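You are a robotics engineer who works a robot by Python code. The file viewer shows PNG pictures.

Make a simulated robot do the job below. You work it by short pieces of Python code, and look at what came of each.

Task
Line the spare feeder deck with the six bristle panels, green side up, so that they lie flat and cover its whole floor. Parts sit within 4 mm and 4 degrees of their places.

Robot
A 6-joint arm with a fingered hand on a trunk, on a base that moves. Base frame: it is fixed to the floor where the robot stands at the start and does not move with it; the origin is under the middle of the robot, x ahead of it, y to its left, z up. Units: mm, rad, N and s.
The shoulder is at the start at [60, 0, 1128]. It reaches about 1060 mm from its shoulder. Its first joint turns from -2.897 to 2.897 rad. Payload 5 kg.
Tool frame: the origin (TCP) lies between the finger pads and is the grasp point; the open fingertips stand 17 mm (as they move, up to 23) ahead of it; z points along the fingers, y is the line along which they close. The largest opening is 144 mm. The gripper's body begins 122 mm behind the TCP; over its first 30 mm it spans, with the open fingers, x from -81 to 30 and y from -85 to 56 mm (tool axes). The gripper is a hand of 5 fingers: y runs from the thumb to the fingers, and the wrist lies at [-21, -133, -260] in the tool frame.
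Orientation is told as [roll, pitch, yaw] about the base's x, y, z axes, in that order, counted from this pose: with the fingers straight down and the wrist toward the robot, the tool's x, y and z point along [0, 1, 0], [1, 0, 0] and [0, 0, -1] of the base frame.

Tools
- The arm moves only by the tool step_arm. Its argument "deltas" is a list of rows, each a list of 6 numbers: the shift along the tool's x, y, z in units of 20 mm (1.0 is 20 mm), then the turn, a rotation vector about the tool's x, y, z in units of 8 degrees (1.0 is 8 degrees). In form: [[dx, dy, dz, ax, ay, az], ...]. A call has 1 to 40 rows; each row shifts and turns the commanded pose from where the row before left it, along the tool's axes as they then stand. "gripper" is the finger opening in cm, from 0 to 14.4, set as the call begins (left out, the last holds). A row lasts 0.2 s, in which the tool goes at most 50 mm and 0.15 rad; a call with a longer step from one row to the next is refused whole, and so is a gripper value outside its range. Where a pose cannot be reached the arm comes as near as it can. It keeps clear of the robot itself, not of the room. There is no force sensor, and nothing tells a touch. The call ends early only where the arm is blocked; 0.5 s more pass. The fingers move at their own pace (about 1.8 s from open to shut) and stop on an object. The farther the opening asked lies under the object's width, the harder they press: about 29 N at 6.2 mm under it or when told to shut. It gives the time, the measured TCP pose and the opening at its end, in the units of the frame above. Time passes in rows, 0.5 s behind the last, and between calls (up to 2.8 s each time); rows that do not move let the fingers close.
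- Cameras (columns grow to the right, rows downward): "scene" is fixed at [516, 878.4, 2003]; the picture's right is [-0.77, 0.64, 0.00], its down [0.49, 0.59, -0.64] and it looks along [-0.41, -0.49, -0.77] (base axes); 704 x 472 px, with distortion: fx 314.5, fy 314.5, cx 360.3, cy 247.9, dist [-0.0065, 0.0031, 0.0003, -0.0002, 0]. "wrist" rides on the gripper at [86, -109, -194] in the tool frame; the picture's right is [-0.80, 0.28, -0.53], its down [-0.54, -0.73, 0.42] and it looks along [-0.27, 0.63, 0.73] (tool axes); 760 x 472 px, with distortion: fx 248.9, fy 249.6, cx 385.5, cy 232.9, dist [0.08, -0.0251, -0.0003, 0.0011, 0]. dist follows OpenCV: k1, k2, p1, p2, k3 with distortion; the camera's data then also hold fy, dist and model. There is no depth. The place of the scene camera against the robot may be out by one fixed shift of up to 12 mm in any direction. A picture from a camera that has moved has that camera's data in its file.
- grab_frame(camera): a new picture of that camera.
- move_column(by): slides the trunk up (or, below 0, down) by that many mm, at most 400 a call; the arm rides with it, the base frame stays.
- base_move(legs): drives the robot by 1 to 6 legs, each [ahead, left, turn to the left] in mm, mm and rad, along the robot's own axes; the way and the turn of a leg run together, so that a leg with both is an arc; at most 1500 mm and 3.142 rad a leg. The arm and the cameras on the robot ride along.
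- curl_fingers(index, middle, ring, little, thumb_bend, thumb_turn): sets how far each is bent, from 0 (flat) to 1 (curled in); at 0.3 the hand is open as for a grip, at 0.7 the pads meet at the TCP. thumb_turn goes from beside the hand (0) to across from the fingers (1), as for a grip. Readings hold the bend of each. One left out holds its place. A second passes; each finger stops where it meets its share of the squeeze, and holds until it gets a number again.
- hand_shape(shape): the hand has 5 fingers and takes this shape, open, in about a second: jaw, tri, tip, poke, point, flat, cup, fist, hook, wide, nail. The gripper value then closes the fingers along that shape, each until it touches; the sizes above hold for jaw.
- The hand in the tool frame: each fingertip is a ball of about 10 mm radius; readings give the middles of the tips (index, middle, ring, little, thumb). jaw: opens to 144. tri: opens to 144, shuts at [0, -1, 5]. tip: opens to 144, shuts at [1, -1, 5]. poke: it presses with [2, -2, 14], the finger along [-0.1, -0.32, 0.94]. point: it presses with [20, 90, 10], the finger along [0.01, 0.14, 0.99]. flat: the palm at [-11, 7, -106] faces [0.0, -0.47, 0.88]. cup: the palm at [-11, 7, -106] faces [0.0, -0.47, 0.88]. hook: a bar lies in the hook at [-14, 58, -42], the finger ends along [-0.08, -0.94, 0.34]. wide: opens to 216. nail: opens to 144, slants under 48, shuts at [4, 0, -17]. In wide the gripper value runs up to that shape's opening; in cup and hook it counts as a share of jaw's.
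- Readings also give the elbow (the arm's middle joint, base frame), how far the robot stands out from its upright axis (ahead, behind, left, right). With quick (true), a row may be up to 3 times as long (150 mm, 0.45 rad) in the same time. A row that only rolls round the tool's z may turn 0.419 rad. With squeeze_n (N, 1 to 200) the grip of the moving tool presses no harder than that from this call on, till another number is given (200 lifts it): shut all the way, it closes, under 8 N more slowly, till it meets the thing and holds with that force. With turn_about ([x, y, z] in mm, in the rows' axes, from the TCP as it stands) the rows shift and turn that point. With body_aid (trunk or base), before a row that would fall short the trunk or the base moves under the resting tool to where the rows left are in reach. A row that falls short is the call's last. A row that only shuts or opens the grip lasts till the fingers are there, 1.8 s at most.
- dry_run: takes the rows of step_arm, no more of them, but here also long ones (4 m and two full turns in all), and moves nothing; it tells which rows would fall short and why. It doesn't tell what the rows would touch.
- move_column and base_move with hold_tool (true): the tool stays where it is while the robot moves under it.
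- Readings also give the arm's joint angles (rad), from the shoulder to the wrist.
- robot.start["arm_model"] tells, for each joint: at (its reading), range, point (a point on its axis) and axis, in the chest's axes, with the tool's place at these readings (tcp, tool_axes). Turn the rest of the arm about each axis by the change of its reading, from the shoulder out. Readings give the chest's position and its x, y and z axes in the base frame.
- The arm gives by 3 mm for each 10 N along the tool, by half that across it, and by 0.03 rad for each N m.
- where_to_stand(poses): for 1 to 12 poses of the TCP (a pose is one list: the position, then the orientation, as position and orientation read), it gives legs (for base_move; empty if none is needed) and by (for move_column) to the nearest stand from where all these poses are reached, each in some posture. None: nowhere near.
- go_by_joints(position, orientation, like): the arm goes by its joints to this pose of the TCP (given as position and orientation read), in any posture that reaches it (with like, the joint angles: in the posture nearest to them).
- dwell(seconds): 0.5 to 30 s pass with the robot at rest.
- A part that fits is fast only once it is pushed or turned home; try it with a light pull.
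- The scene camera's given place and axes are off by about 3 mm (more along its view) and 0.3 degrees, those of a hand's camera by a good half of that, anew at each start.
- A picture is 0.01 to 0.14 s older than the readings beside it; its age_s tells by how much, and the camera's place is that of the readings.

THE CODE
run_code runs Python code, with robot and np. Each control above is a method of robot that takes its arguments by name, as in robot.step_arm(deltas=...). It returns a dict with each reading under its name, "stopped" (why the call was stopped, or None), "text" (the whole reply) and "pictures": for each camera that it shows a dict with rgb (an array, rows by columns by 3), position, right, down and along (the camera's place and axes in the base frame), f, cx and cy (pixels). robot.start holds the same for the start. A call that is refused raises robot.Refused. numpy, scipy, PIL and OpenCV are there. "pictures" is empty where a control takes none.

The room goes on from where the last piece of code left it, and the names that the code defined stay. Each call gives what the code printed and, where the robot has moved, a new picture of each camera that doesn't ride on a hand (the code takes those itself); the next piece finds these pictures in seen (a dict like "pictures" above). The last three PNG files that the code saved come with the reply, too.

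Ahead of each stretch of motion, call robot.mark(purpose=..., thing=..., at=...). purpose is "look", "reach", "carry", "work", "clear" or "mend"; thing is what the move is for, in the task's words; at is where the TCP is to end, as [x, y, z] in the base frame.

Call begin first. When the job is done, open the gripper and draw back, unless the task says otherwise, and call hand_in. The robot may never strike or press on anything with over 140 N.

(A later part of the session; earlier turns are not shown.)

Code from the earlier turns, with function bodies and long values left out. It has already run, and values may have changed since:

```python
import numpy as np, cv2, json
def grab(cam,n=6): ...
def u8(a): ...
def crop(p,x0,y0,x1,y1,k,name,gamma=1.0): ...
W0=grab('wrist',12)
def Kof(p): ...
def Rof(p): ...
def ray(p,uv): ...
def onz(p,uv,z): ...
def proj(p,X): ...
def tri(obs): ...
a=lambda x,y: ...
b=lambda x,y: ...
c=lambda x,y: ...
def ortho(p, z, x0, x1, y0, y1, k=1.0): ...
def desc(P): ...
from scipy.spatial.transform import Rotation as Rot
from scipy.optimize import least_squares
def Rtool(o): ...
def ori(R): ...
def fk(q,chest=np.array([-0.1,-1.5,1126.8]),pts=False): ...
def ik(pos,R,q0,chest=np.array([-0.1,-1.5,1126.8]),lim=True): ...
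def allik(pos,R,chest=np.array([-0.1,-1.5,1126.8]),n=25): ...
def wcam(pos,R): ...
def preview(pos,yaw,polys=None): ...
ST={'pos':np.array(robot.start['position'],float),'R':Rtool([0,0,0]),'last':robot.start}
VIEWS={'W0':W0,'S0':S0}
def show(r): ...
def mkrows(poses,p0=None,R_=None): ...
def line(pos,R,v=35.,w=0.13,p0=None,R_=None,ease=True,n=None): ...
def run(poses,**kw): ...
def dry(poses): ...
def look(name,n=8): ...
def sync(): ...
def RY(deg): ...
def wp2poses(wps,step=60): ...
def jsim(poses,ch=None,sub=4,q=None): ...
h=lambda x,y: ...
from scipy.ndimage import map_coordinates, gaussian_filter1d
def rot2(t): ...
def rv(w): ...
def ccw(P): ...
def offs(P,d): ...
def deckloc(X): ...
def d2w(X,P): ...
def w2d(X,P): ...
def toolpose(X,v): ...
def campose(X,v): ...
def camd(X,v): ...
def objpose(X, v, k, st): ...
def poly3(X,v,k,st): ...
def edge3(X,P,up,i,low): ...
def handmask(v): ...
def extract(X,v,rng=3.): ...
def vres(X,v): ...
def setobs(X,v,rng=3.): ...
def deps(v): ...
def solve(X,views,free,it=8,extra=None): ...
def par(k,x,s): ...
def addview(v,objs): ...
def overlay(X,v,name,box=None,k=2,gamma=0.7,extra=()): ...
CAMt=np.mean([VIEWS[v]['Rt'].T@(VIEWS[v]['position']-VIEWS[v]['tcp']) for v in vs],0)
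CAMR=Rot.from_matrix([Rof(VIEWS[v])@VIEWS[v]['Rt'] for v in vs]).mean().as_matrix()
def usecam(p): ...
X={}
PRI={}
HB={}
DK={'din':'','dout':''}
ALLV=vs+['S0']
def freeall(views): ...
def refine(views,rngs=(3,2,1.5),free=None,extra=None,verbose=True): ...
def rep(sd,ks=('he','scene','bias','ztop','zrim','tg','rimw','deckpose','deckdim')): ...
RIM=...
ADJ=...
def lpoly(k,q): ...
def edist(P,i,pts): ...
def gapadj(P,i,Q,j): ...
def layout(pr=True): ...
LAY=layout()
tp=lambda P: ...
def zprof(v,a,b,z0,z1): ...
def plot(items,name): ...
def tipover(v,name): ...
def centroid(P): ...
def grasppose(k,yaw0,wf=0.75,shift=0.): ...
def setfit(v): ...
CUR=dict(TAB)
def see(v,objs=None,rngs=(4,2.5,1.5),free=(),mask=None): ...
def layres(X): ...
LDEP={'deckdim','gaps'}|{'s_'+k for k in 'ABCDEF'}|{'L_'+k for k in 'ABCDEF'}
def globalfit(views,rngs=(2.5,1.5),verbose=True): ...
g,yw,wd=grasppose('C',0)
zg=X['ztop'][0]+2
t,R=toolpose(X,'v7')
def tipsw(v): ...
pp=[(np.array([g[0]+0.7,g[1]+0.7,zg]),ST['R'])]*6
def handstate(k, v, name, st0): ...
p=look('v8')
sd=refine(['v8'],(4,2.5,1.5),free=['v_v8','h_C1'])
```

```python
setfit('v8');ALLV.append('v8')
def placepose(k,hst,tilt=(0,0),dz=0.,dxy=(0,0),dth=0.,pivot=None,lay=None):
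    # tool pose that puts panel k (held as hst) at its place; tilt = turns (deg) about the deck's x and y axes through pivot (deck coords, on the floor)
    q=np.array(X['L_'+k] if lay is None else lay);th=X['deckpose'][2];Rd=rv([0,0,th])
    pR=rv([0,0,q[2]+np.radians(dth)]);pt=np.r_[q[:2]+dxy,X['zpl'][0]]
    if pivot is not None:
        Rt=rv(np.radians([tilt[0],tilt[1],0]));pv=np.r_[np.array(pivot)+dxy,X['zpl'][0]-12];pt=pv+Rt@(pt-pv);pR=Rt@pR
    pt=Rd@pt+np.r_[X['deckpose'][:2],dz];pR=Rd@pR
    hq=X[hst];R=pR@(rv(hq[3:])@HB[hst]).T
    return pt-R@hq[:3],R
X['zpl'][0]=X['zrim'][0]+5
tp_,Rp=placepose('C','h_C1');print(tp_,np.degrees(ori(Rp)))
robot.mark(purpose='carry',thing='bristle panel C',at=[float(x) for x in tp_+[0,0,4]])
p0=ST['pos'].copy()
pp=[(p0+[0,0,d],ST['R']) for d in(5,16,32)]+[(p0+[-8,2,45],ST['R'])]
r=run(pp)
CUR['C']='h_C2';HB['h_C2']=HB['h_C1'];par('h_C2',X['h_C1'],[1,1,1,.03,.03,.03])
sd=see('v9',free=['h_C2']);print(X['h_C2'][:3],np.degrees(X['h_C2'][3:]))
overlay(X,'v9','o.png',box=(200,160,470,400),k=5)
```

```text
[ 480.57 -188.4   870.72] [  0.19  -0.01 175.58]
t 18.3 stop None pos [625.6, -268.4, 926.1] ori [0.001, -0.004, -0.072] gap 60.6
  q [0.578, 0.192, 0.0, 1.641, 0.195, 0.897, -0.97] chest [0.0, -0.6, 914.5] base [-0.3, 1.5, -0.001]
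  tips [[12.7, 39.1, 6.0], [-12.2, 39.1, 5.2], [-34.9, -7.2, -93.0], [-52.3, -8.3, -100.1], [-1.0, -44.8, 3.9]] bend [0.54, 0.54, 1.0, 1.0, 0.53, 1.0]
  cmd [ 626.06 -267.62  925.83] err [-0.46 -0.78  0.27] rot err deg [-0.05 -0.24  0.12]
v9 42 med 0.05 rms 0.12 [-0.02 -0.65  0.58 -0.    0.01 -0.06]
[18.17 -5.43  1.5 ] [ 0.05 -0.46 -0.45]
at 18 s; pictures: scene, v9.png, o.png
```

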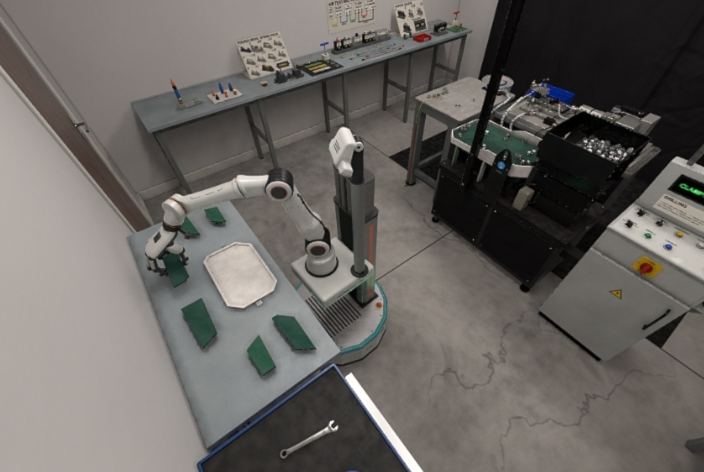

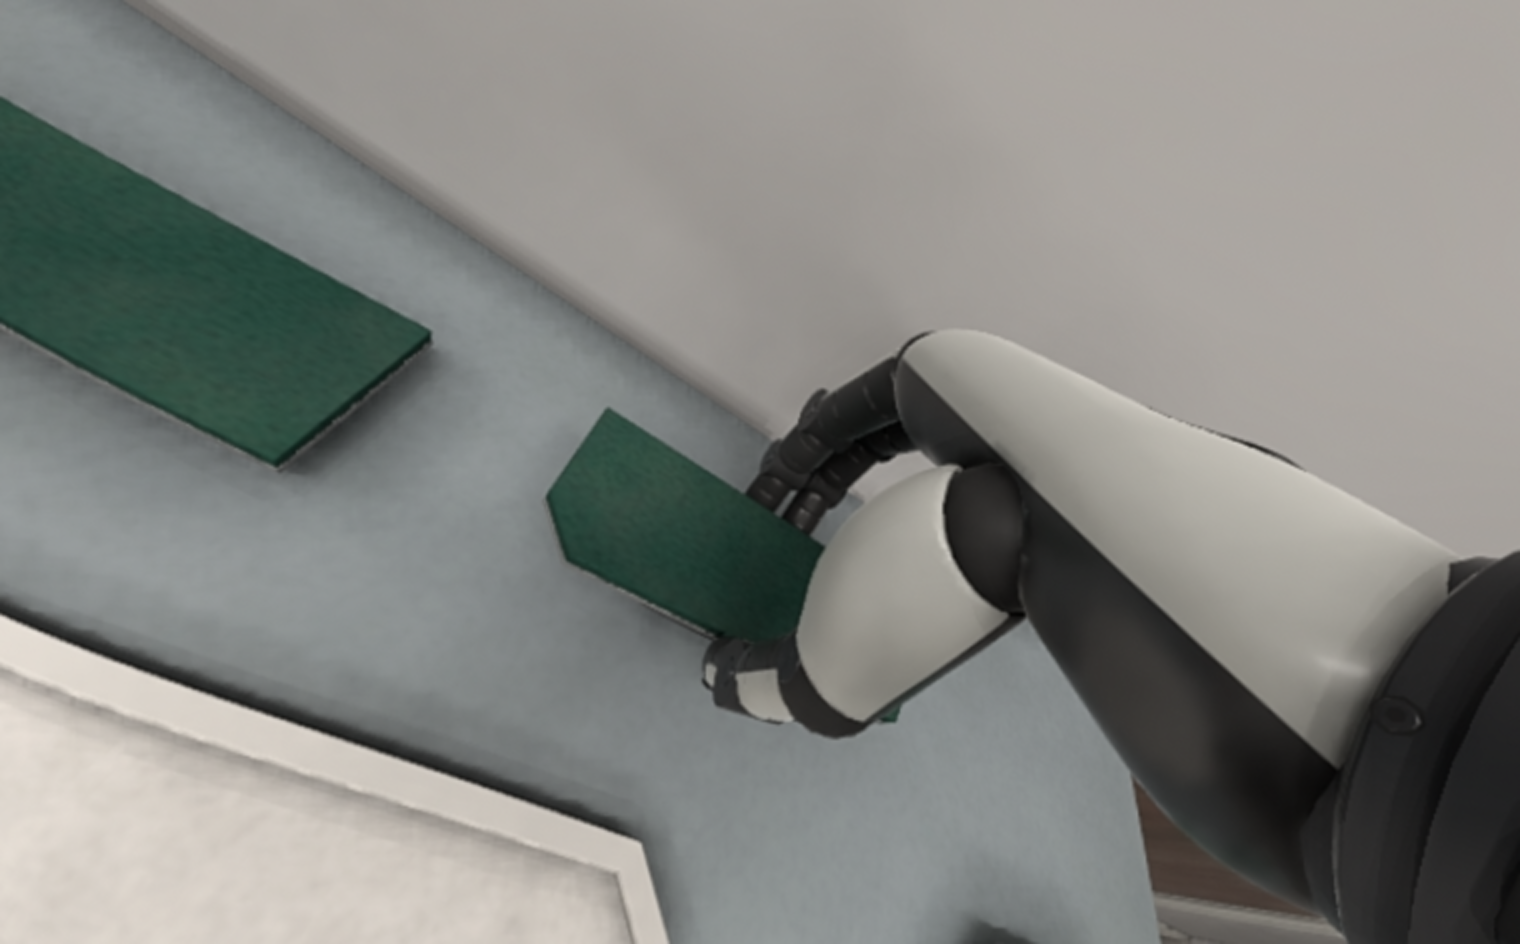

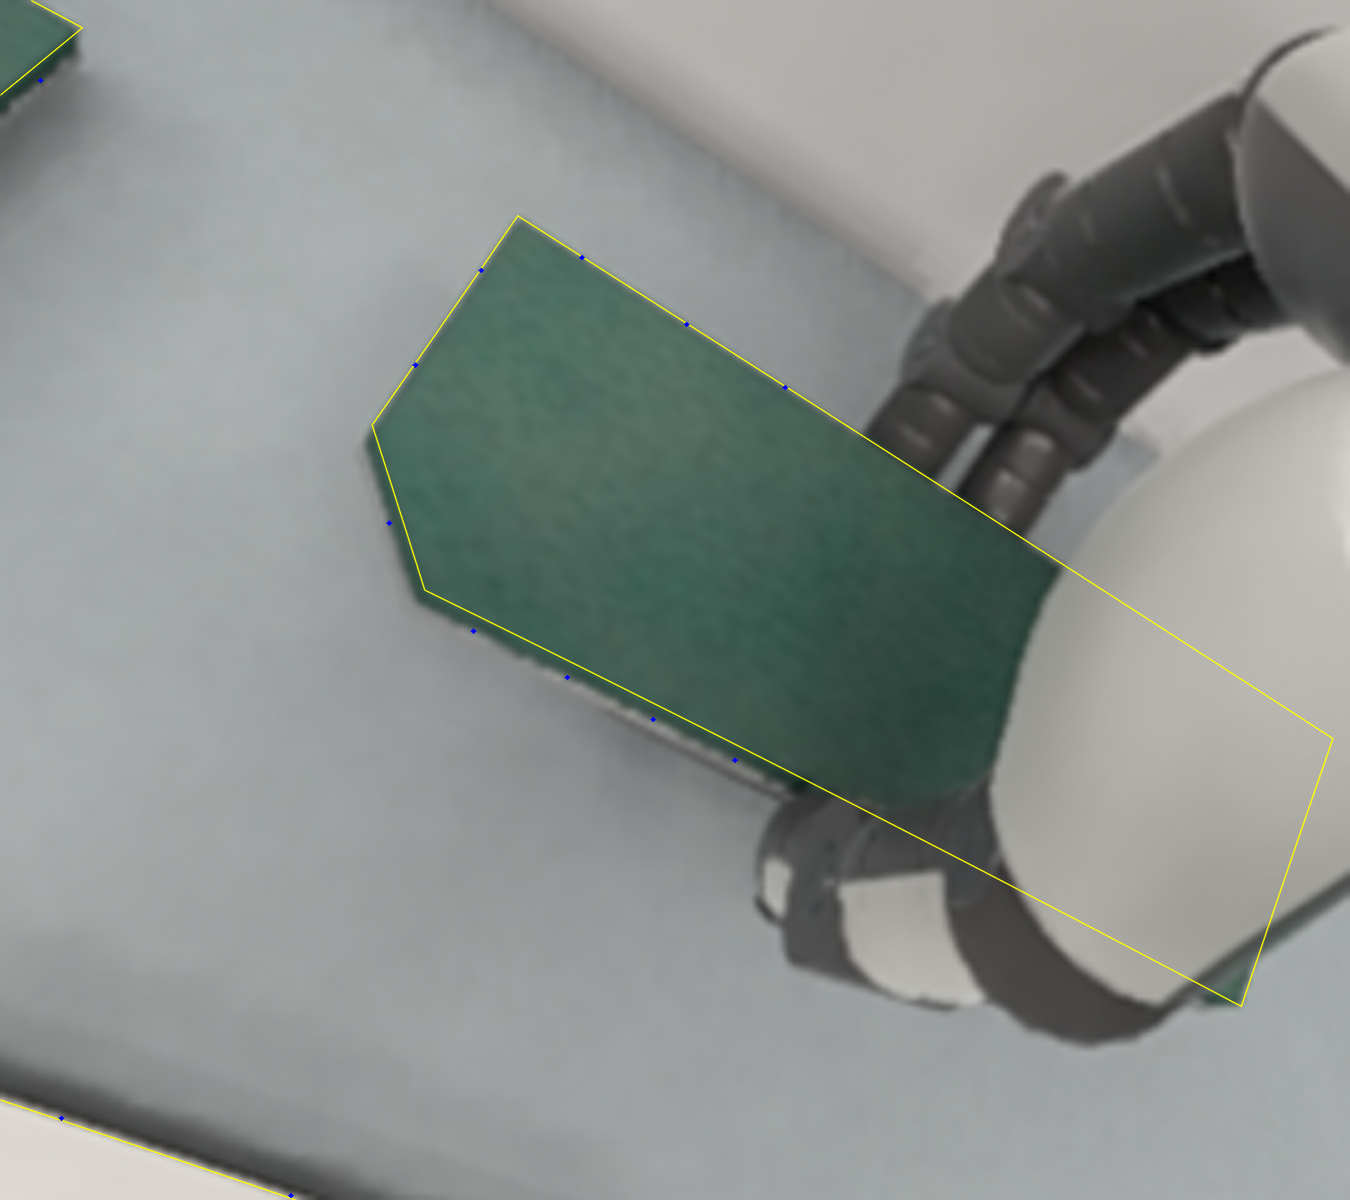

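```python
setfit('v9');ALLV.append('v9')
def turnpath(pos,R,dyaw,zhold=None,v=42.,w=0.14,via=None,p0=None,R_=None,e0=True):
    # smooth path to (pos,R) that turns about the vertical by about dyaw degrees; via = Bezier control points
    p0=ST['pos'] if p0 is None else p0;R_=ST['R'] if R_ is None else R_;pos=np.array(pos,float)
    a0=np.radians(dyaw);res=Rot.from_matrix(R@(rv([0,0,a0])@R_).T).as_rotvec();a0+=res[2];res=Rot.from_matrix(R@(rv([0,0,a0])@R_).T).as_rotvec()
    C=[p0]+[np.array(x,float) for x in (via or [])]+[pos]
    def bz(t):
        Q=list(C)
        while len(Q)>1: Q=[Q[i]*(1-t)+Q[i+1]*t for i in range(len(Q)-1)]
        return Q[0]
    T=np.linspace(0,1,400);B=np.array([bz(t) for t in T])
    cost=np.maximum(np.linalg.norm(np.diff(B,axis=0),axis=1)/v,np.hypot(a0,np.linalg.norm(res))/399/w);cc=np.r_[0,np.cumsum(cost)]
    n=int(np.ceil(cc[-1]))+(1 if e0 else 0)+1;wt=np.ones(n);wt[-1]=0.3;wt[-2]=0.7
    if e0: wt[0]=0.5
    while cc[-1]/wt.sum()>1: wt=np.insert(wt,1,1.)
    ts=np.interp(np.cumsum(wt)/wt.sum()*cc[-1],cc,T)
    return [(bz(t),rv(res*t)@rv([0,0,a0*t])@R_) for t in ts]
def go(pp,**kw):
    t=robot.dry_run(deltas=mkrows(pp[:40]))['text']
    if 'every row' not in t: print(t);raise RuntimeError('not in reach')
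    return run(pp,**kw)
PC=dict(tilt=(0,-5),pivot=(33,-100),dxy=(-0.3,0.3))
tp_,Rp=placepose('C','h_C2',dz=18,**PC);print(tp_,np.degrees(ori(Rp)))
pp=turnpath(tp_,Rp,-180,via=[(540,-220,930),(485,-190,925)]);print(len(pp))
r=go(pp)
CUR['C']='h_C3';HB['h_C3']=HB['h_C1'];par('h_C3',X['h_C2'],[.7,.7,.7,.02,.02,.02])
sd=see('v10',rngs=(7,5,3,1.5),free=['h_C3']);print(X['h_C3'][:3],np.degrees(X['h_C3'][3:]))
overlay(X,'v10','o.png')
```

```text
[ 478.91 -187.99  891.64] [  0.38   4.96 175.31]
25
t 23.5 stop None pos [477.7, -187.4, 892.1] ori [0.006, 0.082, 3.059] gap 60.0
  q [0.318, 0.333, 0.0, 1.511, -0.997, 2.335, 2.046] chest [0.3, -0.5, 914.6] base [-0.3, 1.5, -0.001]
  tips [[12.7, 39.1, 6.0], [-12.2, 39.1, 5.2], [-35.9, -6.9, -93.2], [-52.3, -8.3, -100.1], [-1.0, -44.8, 3.9]] bend [0.54, 0.54, 1.0, 1.0, 0.53, 1.0]
  cmd [ 478.91 -187.99  891.64] err [-1.21  0.59  0.46] rot err deg [ 0.06  0.26 -0.04]
v10 55 med 0.14 rms 0.33 [ 6.   -4.1   0.58 -0.12  0.   -0.  ]
[17.92 -6.27  1.74] [-0.53 -0.63 -0.63]
at 24 s; pictures: scene, v10.png, o.png
```

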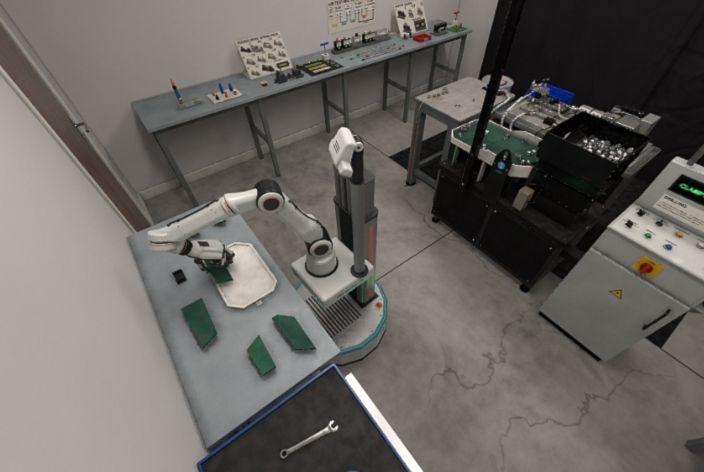

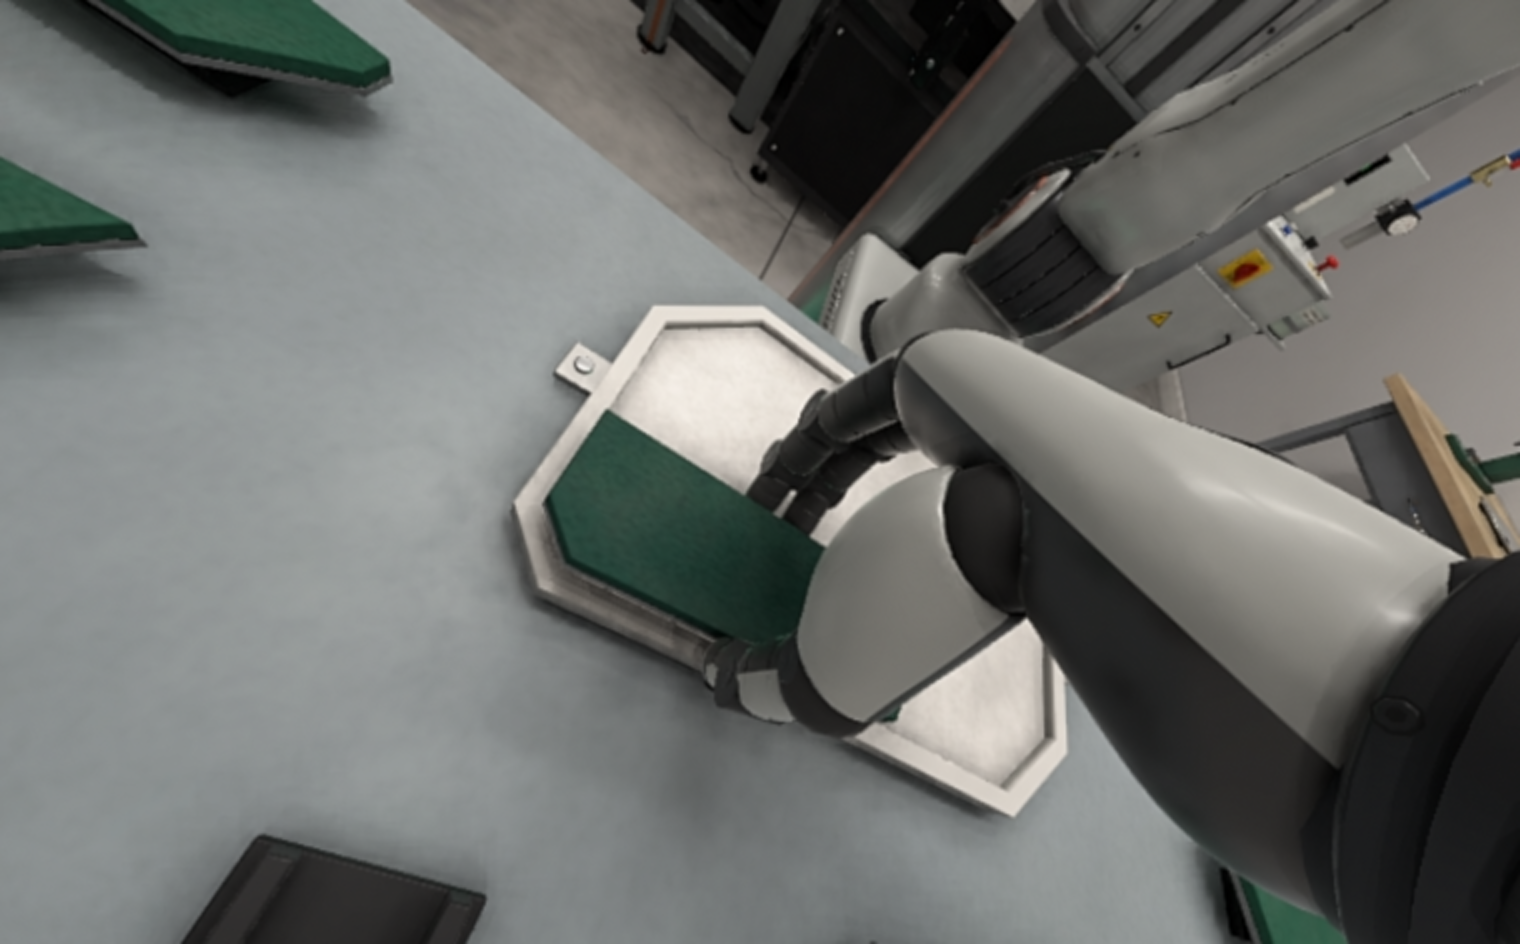

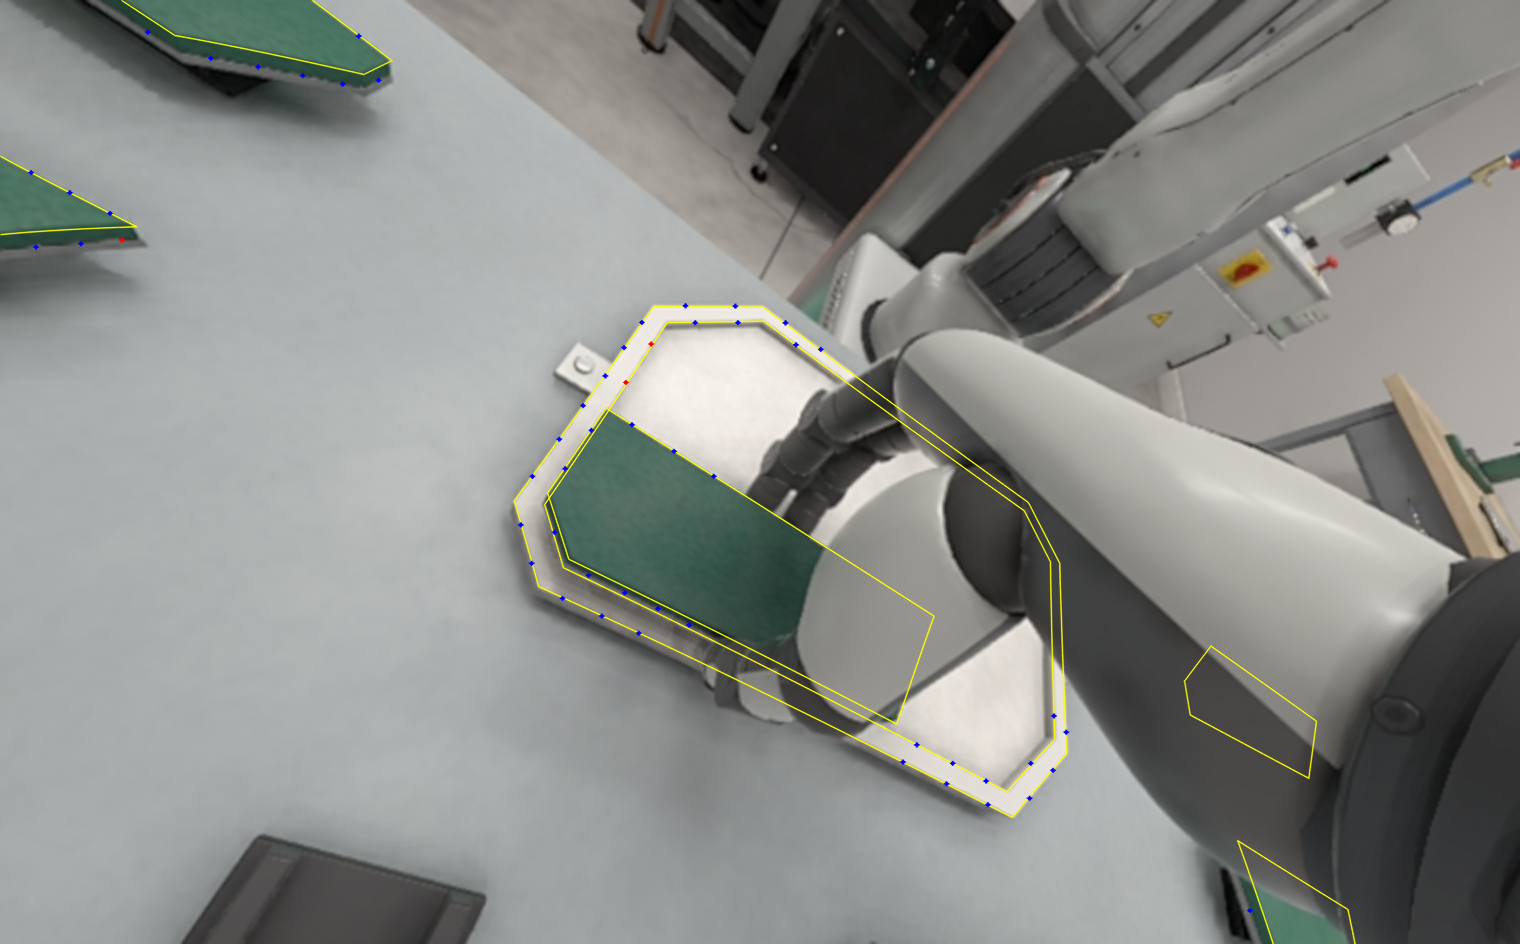

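```python
ALLV.append('v10');PRI['he']=(np.zeros(6),np.array([2.5]*3+[.003]*3))
for n_ in('h_C1','h_C2','h_C3'): PRI[n_]=(X[n_].copy(),np.array([4,4,3,.02,.02,.05]))
sd=globalfit(ALLV,(2,1.5))
for n_ in('h_C1','h_C2','h_C3'): print(n_,X[n_][:3],np.degrees(X[n_][3:]))
v='v10'
PB=poly3(X,v,'B','t_B')[0];PA=poly3(X,v,'A','t_A')[0]
overlay(X,v,'a.png',box=(0,75,100,145),k=12,extra=[PB-[0,0,7],PB-[0,0,12]])
crop(VIEWS[v],0,75,100,145,12,'b.png',0.6)
crop(VIEWS[v],80,0,210,70,10,'c.png',0.6)
```

```text
W0 53 med 0.07 rms 0.20 [ 0.58 -0.09  0.63 -0.01 -0.15  0.02]
v1 65 med 0.12 rms 0.39 [-0.44 -0.43 -0.07  0.04 -0.01 -0.03]
v2 98 med 0.14 rms 0.31 [ 0.08  0.4  -0.26 -0.03  0.08  0.01]
v3 85 med 0.11 rms 0.27 [ 0.21 -0.45 -0.14 -0.12  0.04  0.02]
v4 88 med 0.14 rms 0.32 [ 0.53 -0.04  0.53 -0.    0.02  0.03]
S0 41 med 0.12 rms 0.22 
v6 46 med 0.03 rms 0.05 [-0.82  1.04 -0.97 -0.01 -0.    0.02]
v7 45 med 0.05 rms 0.09 [ 0.69 -0.01 -0.35  0.03 -0.04  0.03]
v8 41 med 0.06 rms 0.08 [-0.66  0.47 -0.09 -0.01  0.03 -0.05]
v9 42 med 0.03 rms 0.06 [-0.18 -0.76  0.38 -0.02  0.02 -0.04]
v10 55 med 0.11 rms 0.30 [ 0.4  -0.31  0.31 -0.07 -0.02 -0.03]
he [ 2.0617 -3.3547  0.0756  0.0019 -0.0023  0.0008] +- [0.5735 0.6004 1.6023 0.0011 0.0009 0.0015]
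bias [ 0.19 -0.18  0.22 -0.06] +- [0.08 0.07 0.05 0.07]
ztop [878.92] +- [1.64]
zrim [864.11] +- [1.64]
zpl [869.] +- [10.]
rimw [11.28] +- [0.07]
deckpose [ 414.1855 -112.8271   -0.048 ] +- [0.5532 0.5626 0.0015]
deckdim [100.77 170.76  50.5   20.68  42.42  30.51] +- [0.18 0.28 0.16 0.2  0.2  0.18]
gaps [1.44 1.16] +- [0.44 0.47]
lay rms 0.024614263588369052
h_C1 [18.28 -5.05  1.52] [ 0.1  -0.1  -0.17]
h_C2 [18.3  -5.18  1.72] [ 0.07 -0.46 -0.42]
h_C3 [18.08 -6.13  1.84] [-0.61 -0.72 -0.47]
at 24 s; pictures: a.png, b.png, c.png
```

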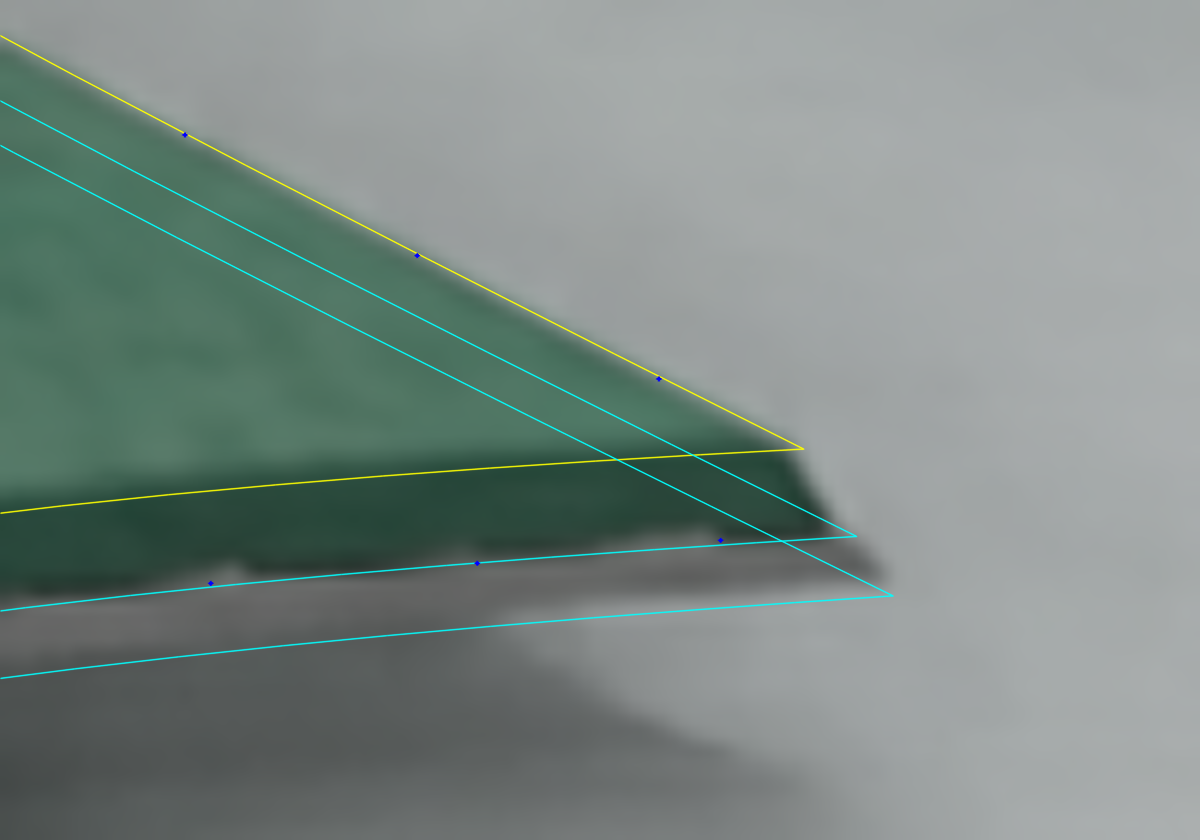

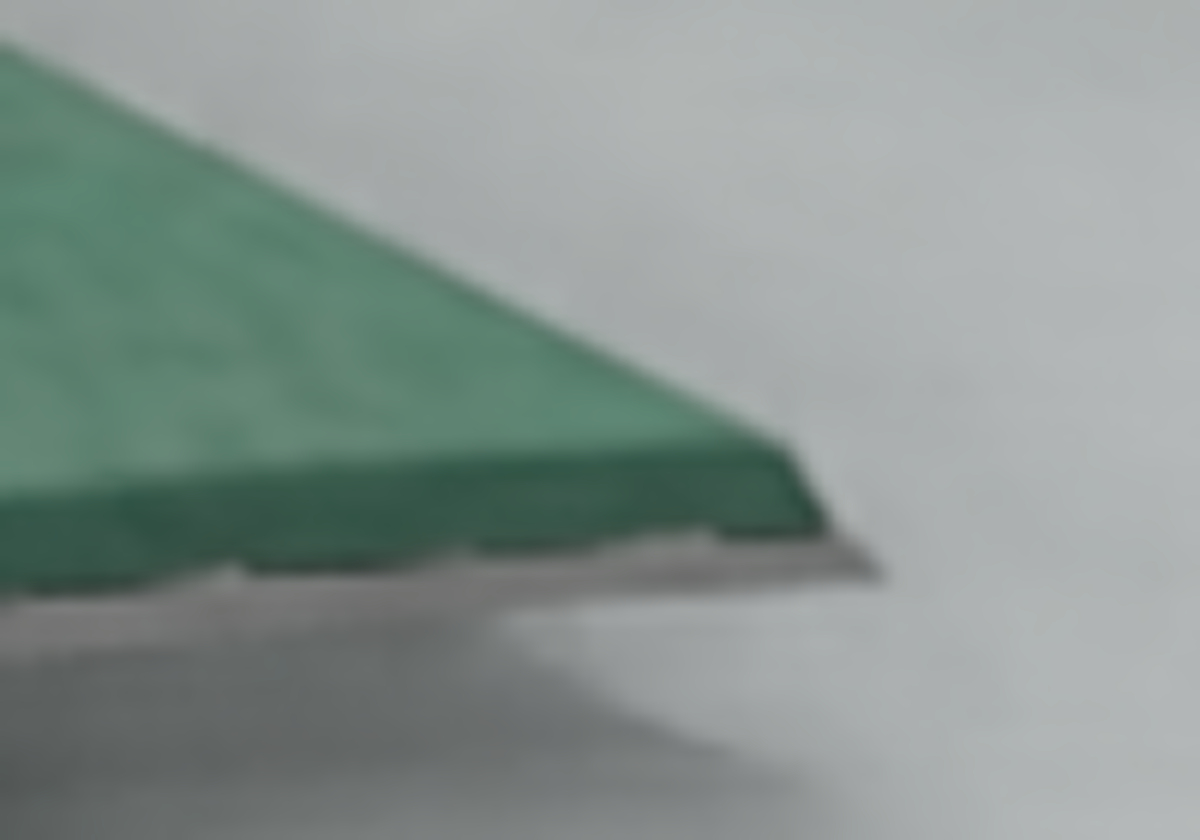

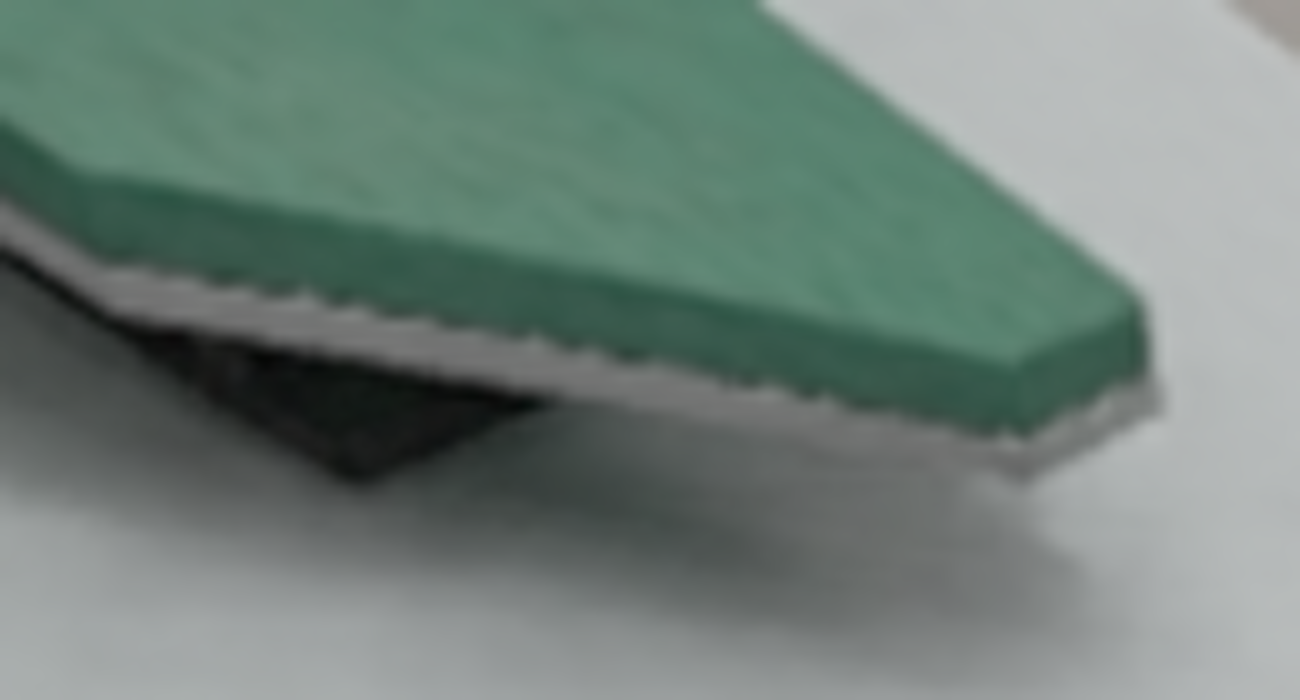

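```python
def tipcam(X):
    c=dict(W0);he=X['he'];c['position']=CAMt+he[:3];c['right'],c['down'],c['along']=CAMR@rv(he[3:]).T;return c
def tipcircle(v,i,c0,a0,a1):
    im=VIEWS[v]['rgb'].mean(2).astype(np.float32);c=np.array(c0,float)
    for _ in range(3):
        pts=[]
        for an in np.radians(np.linspace(a0,a1,25)):
            s=np.arange(5,12,.125);q=c+np.outer(s,[np.cos(an),np.sin(an)]);y=cv2.remap(im,q[:,:1].astype(np.float32),q[:,1:].astype(np.float32),cv2.INTER_CUBIC).ravel()
            pts.append(q[np.argmax(gaussian_filter1d(y,3,order=1))])
        pts=np.array(pts);x=least_squares(lambda x:np.linalg.norm(pts-x[:2],axis=1)-x[2],[*c,8],loss='soft_l1',f_scale=.3).x;c=x[:2]
    return x
TIPO=[]
for v in('v1','v2','v6','v7'):
    for i in(0,1):
        pr=proj(tipcam(X),VIEWS[v]['tips'][i])[0]
        x=tipcircle(v,i,pr+[-2,0.5],40,210);d=np.linalg.norm(VIEWS[v]['tips'][i]-CAMt)
        print(v,i,pr,x,x[:2]-pr,'r mm %.1f'%(x[2]*d/249));TIPO.append((VIEWS[v]['tips'][i],x[:2]))
tipover('v6','a.png')
```

```text
v1 0 [387.16 234.89] [385.37 236.16   8.59] [-1.8   1.27] r mm 9.4
v1 1 [404.03 247.72] [402.96 247.81   8.41] [-1.08  0.09] r mm 9.4
v2 0 [387.02 236.61] [385.33 236.43   8.37] [-1.69 -0.17] r mm 9.1
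v2 1 [404.03 247.72] [402.95 247.9    8.37] [-1.09  0.17] r mm 9.4
v6 0 [385.91 236.97] [384.4  237.89   8.56] [-1.51  0.92] r mm 9.3
v6 1 [403.65 248.98] [402.17 250.32   8.45] [-1.48  1.35] r mm 9.4
v7 0 [385.91 236.97] [384.42 237.88   8.62] [-1.49  0.91] r mm 9.4
v7 1 [403.65 248.98] [401.9  250.64   8.08] [-1.75  1.66] r mm 9.0
at 24 s; pictures: a.png
```

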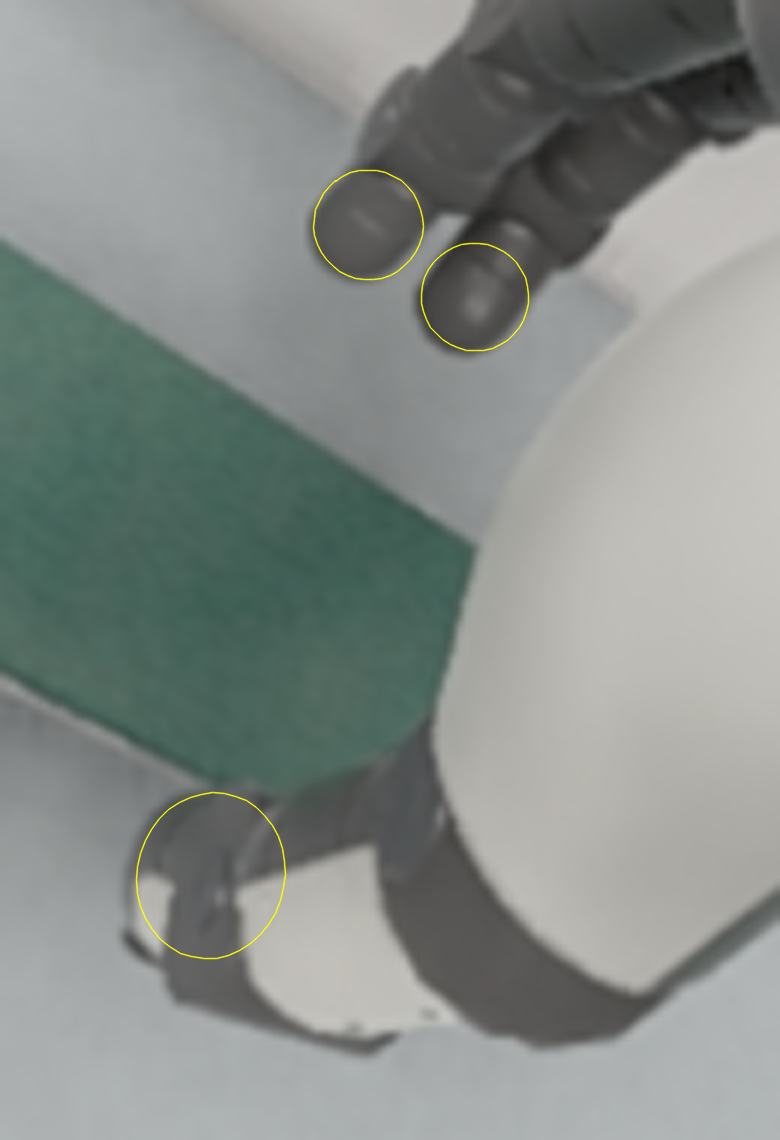

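```python
TP3=np.array([t for t,_ in TIPO]);TP2=np.array([u for _,u in TIPO])
def tipres(X): return (proj(tipcam(X),TP3)-TP2).ravel()/0.9
def globalfit(views,rngs=(2.5,1.5),verbose=True,extra=()):
    fr=sorted(set(freeall(views))|LDEP)
    sd=refine(views,rngs,free=fr,extra=[(layres,LDEP,False),(tipres,{'he'},False)]+list(extra),verbose=verbose);rep(sd,('he','bias','tg','ztop','zrim','zpl','rimw','deckpose','deckdim','gaps'));print('lay rms',np.sqrt(np.mean(layres(X)**2))*.25);return sd
PRI['tg']=(np.array([7.4]),np.array([.2]))
for n_ in('h_C1','h_C2','h_C3'): PRI[n_]=(X[n_].copy(),np.array([8,8,8,.02,.02,.05]))
sd=globalfit(ALLV,(1.5,),verbose=False)
X['zpl'][0]=X['zrim'][0]+5;PRI['zpl']=(X['zpl'].copy(),np.array([2.]))
for n_ in('h_C1','h_C2','h_C3'): print(n_,X[n_][:3],np.degrees(X[n_][3:]))
def status(k,hst,t,R,tips=None):
    hq=X[hst];pR=R@rv(hq[3:])@HB[hst];pt=t+R@hq[:3];P=X['s_'+k].reshape(-1,2)
    B=np.c_[P,np.full(len(P),-12.)]@pR.T+pt;zf=X['zpl'][0]-12
    N=lpoly(k,X['L_'+k]);print('  bottom corners (deck xy | off nominal | over floor)');print(np.c_[w2d(X,B),w2d(X,B)-N,B[:,2]-zf])
    T=(np.array(ST['last']['fingertips'])[[0,1,4]] if tips is None else tips)@R.T+t
    print('  tips deck xy, bottom over floor',np.c_[w2d(X,T),T[:,2]-[9.5,9.5,11]-zf].round(1).tolist())
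status('C','h_C3',*toolpose(X,'v10'))
PC=dict(tilt=(0,-4.5),pivot=(33,-100),dxy=(-0.3,0.2))
tp_,Rp=placepose('C','h_C3',dz=6,**PC);print(tp_,np.degrees(ori(Rp)));status('C','h_C3',tp_,Rp)
```

```text
he [ 1.8848 -3.3565 -2.2927  0.0018 -0.0024  0.0009] +- [0.4536 0.57   0.7706 0.0011 0.0009 0.0014]
bias [ 0.19 -0.18  0.26 -0.05] +- [0.08 0.07 0.06 0.07]
tg [7.28] +- [0.18]
ztop [881.53] +- [0.88]
zrim [866.53] +- [0.85]
zpl [869.] +- [10.]
rimw [11.28] +- [0.07]
deckpose [ 414.1904 -112.9955   -0.048 ] +- [0.5389 0.5013 0.0015]
deckdim [100.76 170.74  50.5   20.68  42.43  30.51] +- [0.18 0.28 0.16 0.2  0.19 0.18]
gaps [1.43 1.25] +- [0.43 0.48]
lay rms 0.025346525780586264
h_C1 [18.27 -4.94 -0.9 ] [ 0.07 -0.05 -0.18]
h_C2 [18.29 -5.03 -0.58] [-0.04 -0.41 -0.42]
h_C3 [18.07 -5.99 -0.47] [-0.76 -0.74 -0.45]
  bottom corners (deck xy | off nominal | over floor)
[[  36.11 -171.54    6.22   -2.18   18.41]
 [  85.62 -171.6     6.1    -2.31   21.98]
 [ 105.39 -151.87    6.09   -2.37   23.53]
 [ 105.72   17.12    6.45   -2.37   24.68]
 [  42.36   36.91    6.66   -2.2    20.24]]
  tips deck xy, bottom over floor [[29.7, -82.5, 13.9], [30.6, -57.6, 14.6], [113.6, -71.8, 21.6]]
[ 472.63 -184.48  879.05] [  0.67   5.28 175.34]
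  bottom corners (deck xy | off nominal | over floor)
[[  29.6  -169.16   -0.29    0.2     5.76]
 [  79.08 -169.08   -0.44    0.2     9.65]
 [  98.8  -149.3    -0.5     0.2    11.2 ]
 [  98.76   19.68   -0.5     0.2    11.2 ]
 [  35.4    39.31   -0.31    0.2     6.21]]
  tips deck xy, bottom over floor [[23.0, -80.1, 0.6], [23.8, -55.2, 1.1], [106.8, -69.1, 8.7]]
at 24 s; pictures: none, as the robot has not moved
```

```python
setfit('v10')
tp_,Rp=placepose('C','h_C3',dz=10,**PC)
r=run(line(tp_,Rp,n=2)+[(tp_,Rp)])
NV=[11];NH=[4]
def seeheld(k,rngs=(3,2,1.5),prior=(.5,.5,.4,.01,.01,.01),mask=None,zoom=(230,130,560,430)):
    v='v%d'%NV[0];NV[0]+=1;old=CUR[k];new='h_%s%d'%(k,NH[0]);NH[0]+=1
    HB[new]=HB[old];par(new,X[old],prior);CUR[k]=new
    see(v,rngs=rngs,free=[new],mask=mask);ALLV.append(v);print(v,new,X[new][:3],np.degrees(X[new][3:]))
    setfit(v);print('  tool',ST['pos'],np.degrees(ori(ST['R'])));status(k,new,ST['pos'],ST['R'])
    overlay(X,v,'o.png',box=zoom,k=4);return v
v=seeheld('C')
```

```text
t 24.5 stop None pos [472.3, -182.8, 882.6] ori [0.009, 0.091, 3.063] gap 60.0
  q [0.314, 0.311, 0.0, 1.564, -0.953, 2.269, 2.096] chest [0.3, -0.4, 914.5] base [-0.3, 1.5, -0.001]
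  tips [[12.7, 39.1, 6.0], [-12.2, 39.1, 5.2], [-35.9, -6.9, -93.2], [-52.3, -8.3, -100.1], [-1.0, -44.8, 3.9]] bend [0.54, 0.54, 1.0, 1.0, 0.53, 1.0]
  cmd [ 472.63 -184.48  883.05] err [-0.33  1.68 -0.45] rot err deg [0.16 0.05 0.17]
v11 57 med 0.10 rms 0.30 [ 0.81 -0.68  0.2   0.01 -0.07  0.03]
v11 h_C4 [18.21 -5.79 -0.45] [-0.52 -0.83 -0.4 ]
  tool [ 472.67 -183.62  882.39] [  0.52   5.27 175.4 ]
  bottom corners (deck xy | off nominal | over floor)
[[  29.52 -168.38   -0.36    0.97    8.53]
 [  78.99 -168.29   -0.53    0.99   12.63]
 [  98.69 -148.51   -0.62    0.99   14.35]
 [  98.55   20.48   -0.72    0.99   15.04]
 [  35.19   40.09   -0.52    0.97    9.86]]
  tips deck xy, bottom over floor [[23.0, -79.2, 3.9], [23.8, -54.3, 4.5], [106.8, -68.2, 12.1]]
at 25 s; pictures: scene, v11.png, o.png
```

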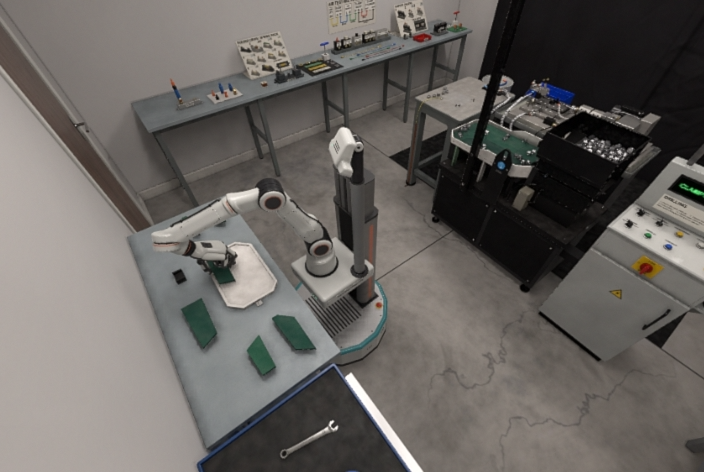

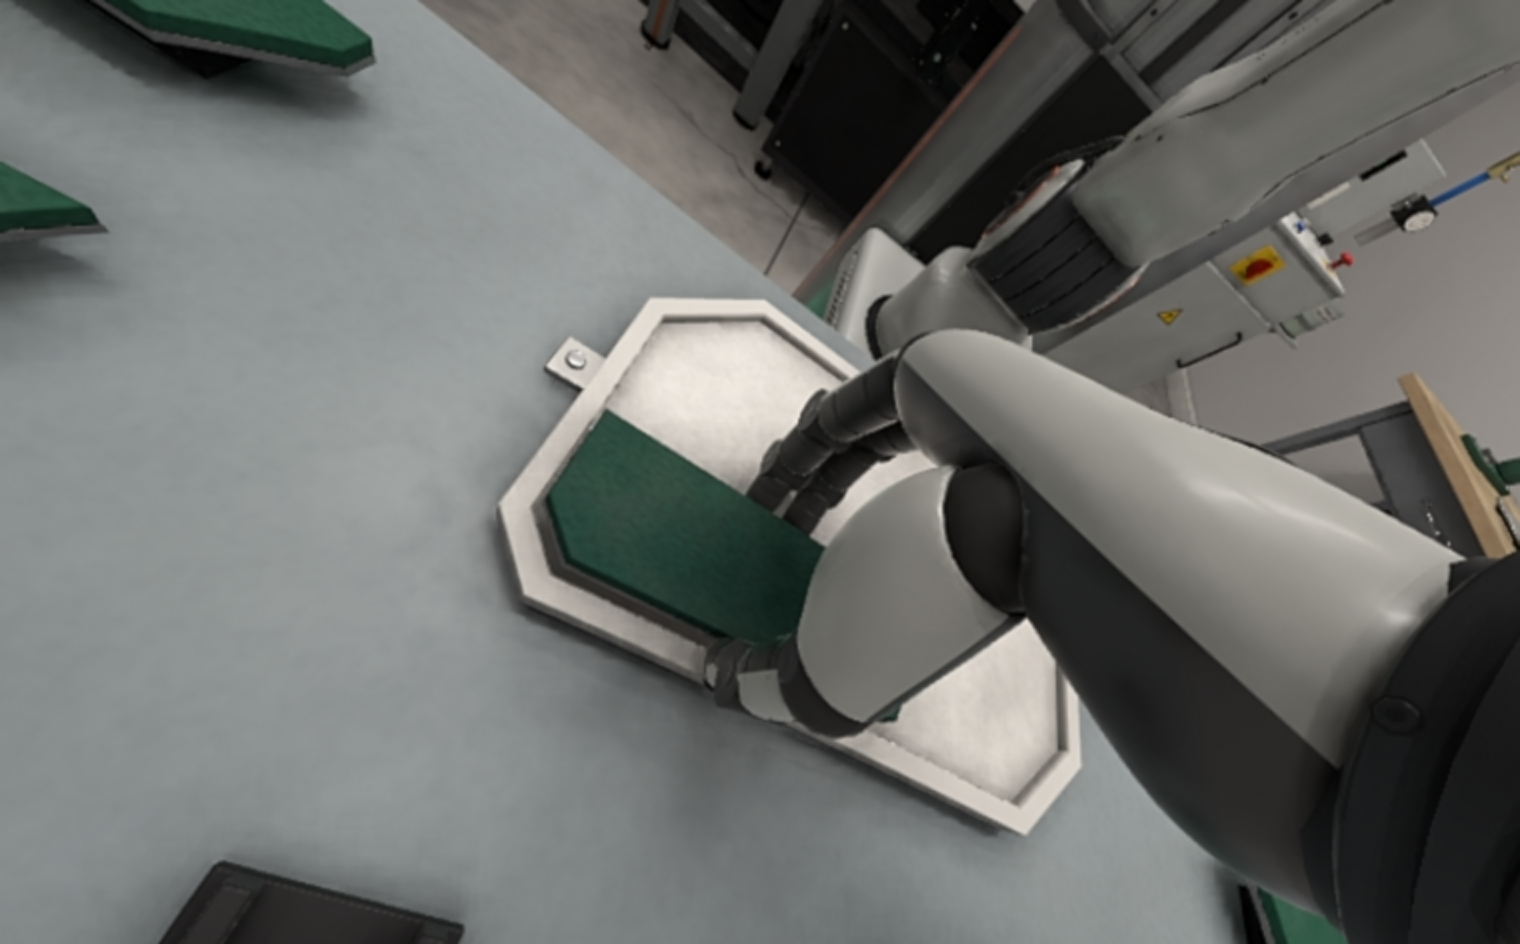

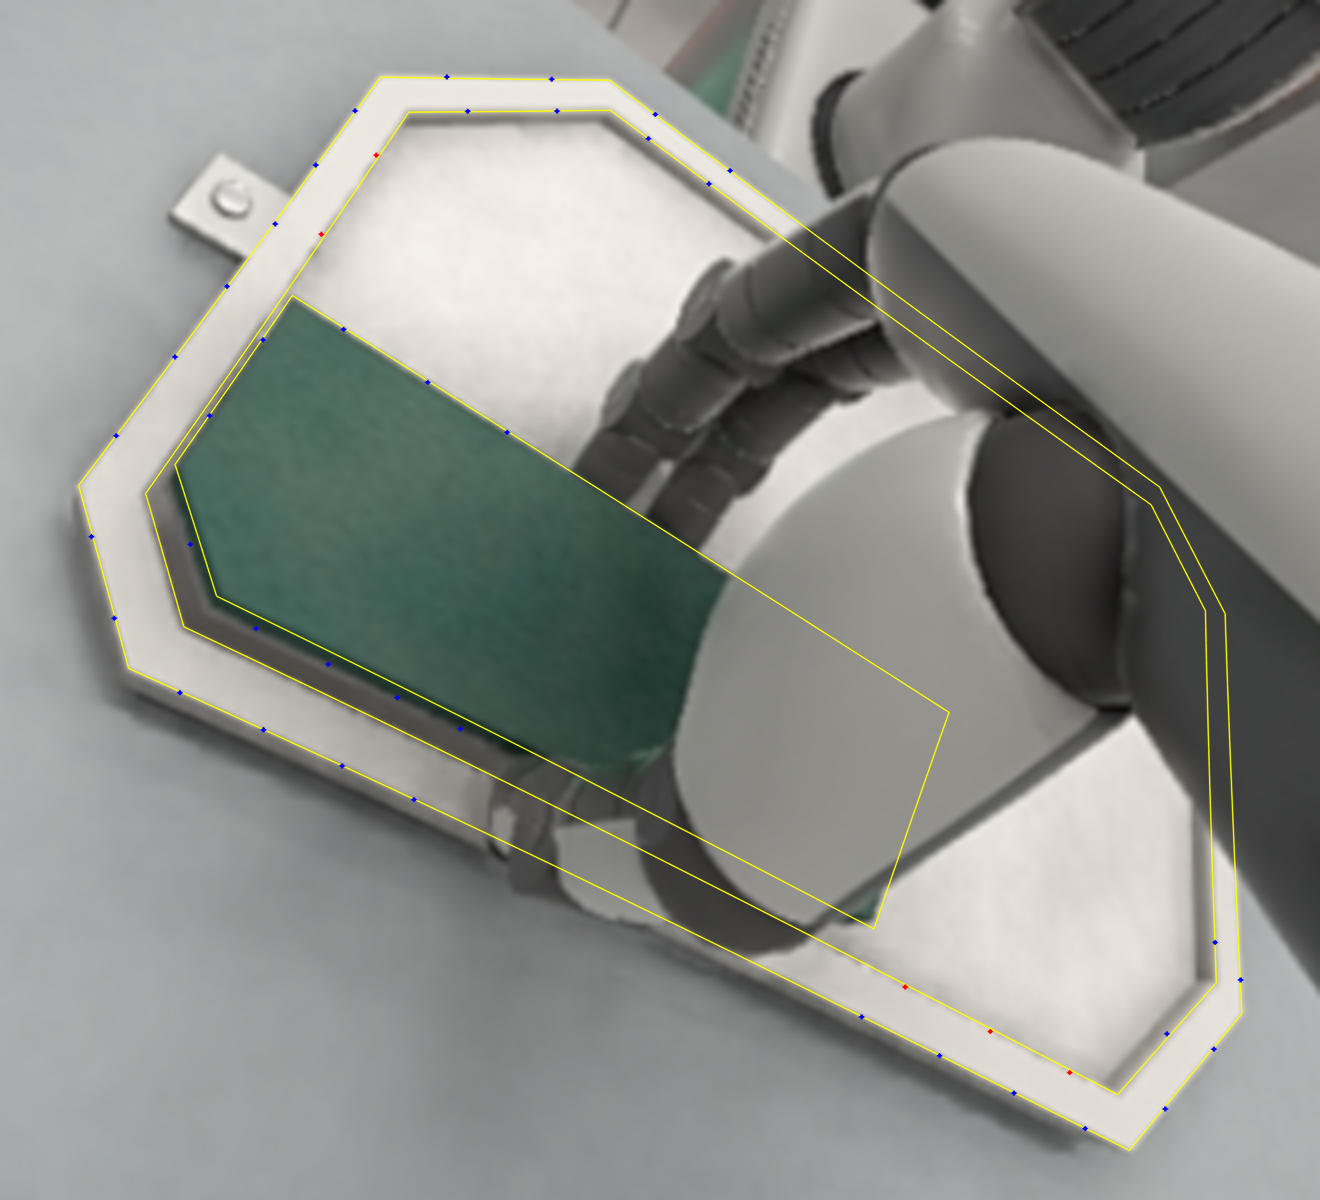

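```python
def xprof(v,a,b,s0,s1,z,t0=.15,t1=.85):
    p=camd(X,v);ss=np.arange(s0,s1,0.1);T=np.linspace(t0,t1,60)[:,None];Q=(a*(1-T)+b*T)[:,:2];e=(b-a)[:2]/np.linalg.norm((b-a)[:2]);n=np.array([e[1],-e[0]]);out=[]
    for s in ss:
        uv=proj(p,np.c_[Q+n*s,np.full(60,z)]).astype(np.float32)
        out.append(cv2.remap(p['rgb'].astype(np.float32),uv[:,:1].copy(),uv[:,1:].copy(),cv2.INTER_CUBIC).mean((0,1)))
    m=Q.mean(0);return ss,np.array(out),np.degrees(np.arctan2((p['position'][:2]-m)@n,p['position'][2]-z))
Di=poly3(X,'v4','din','')[0];it=[]
for v,i,t0,t1 in[('v7',3,.1,.5),('v6',3,.1,.6),('v4',7,.1,.5),('v2',7,.6,.95),('v4',6,.1,.9),('v3',5,.2,.8),('v11',1,.05,.45),('v11',0,.1,.9),('v1',0,.1,.9)]:
    ss,pr,an=xprof(v,Di[i],Di[(i+1)%8],-5,14.9,X['zrim'][0],t0,t1);it.append(('%s e%d ang %.0f'%(v,i,an),ss,pr))
plot(it,'b.png')
crop(VIEWS['v7'],0,320,200,472,7,'a.png',1.5)
```

```text
at 25 s; pictures: b.png, a.png
```

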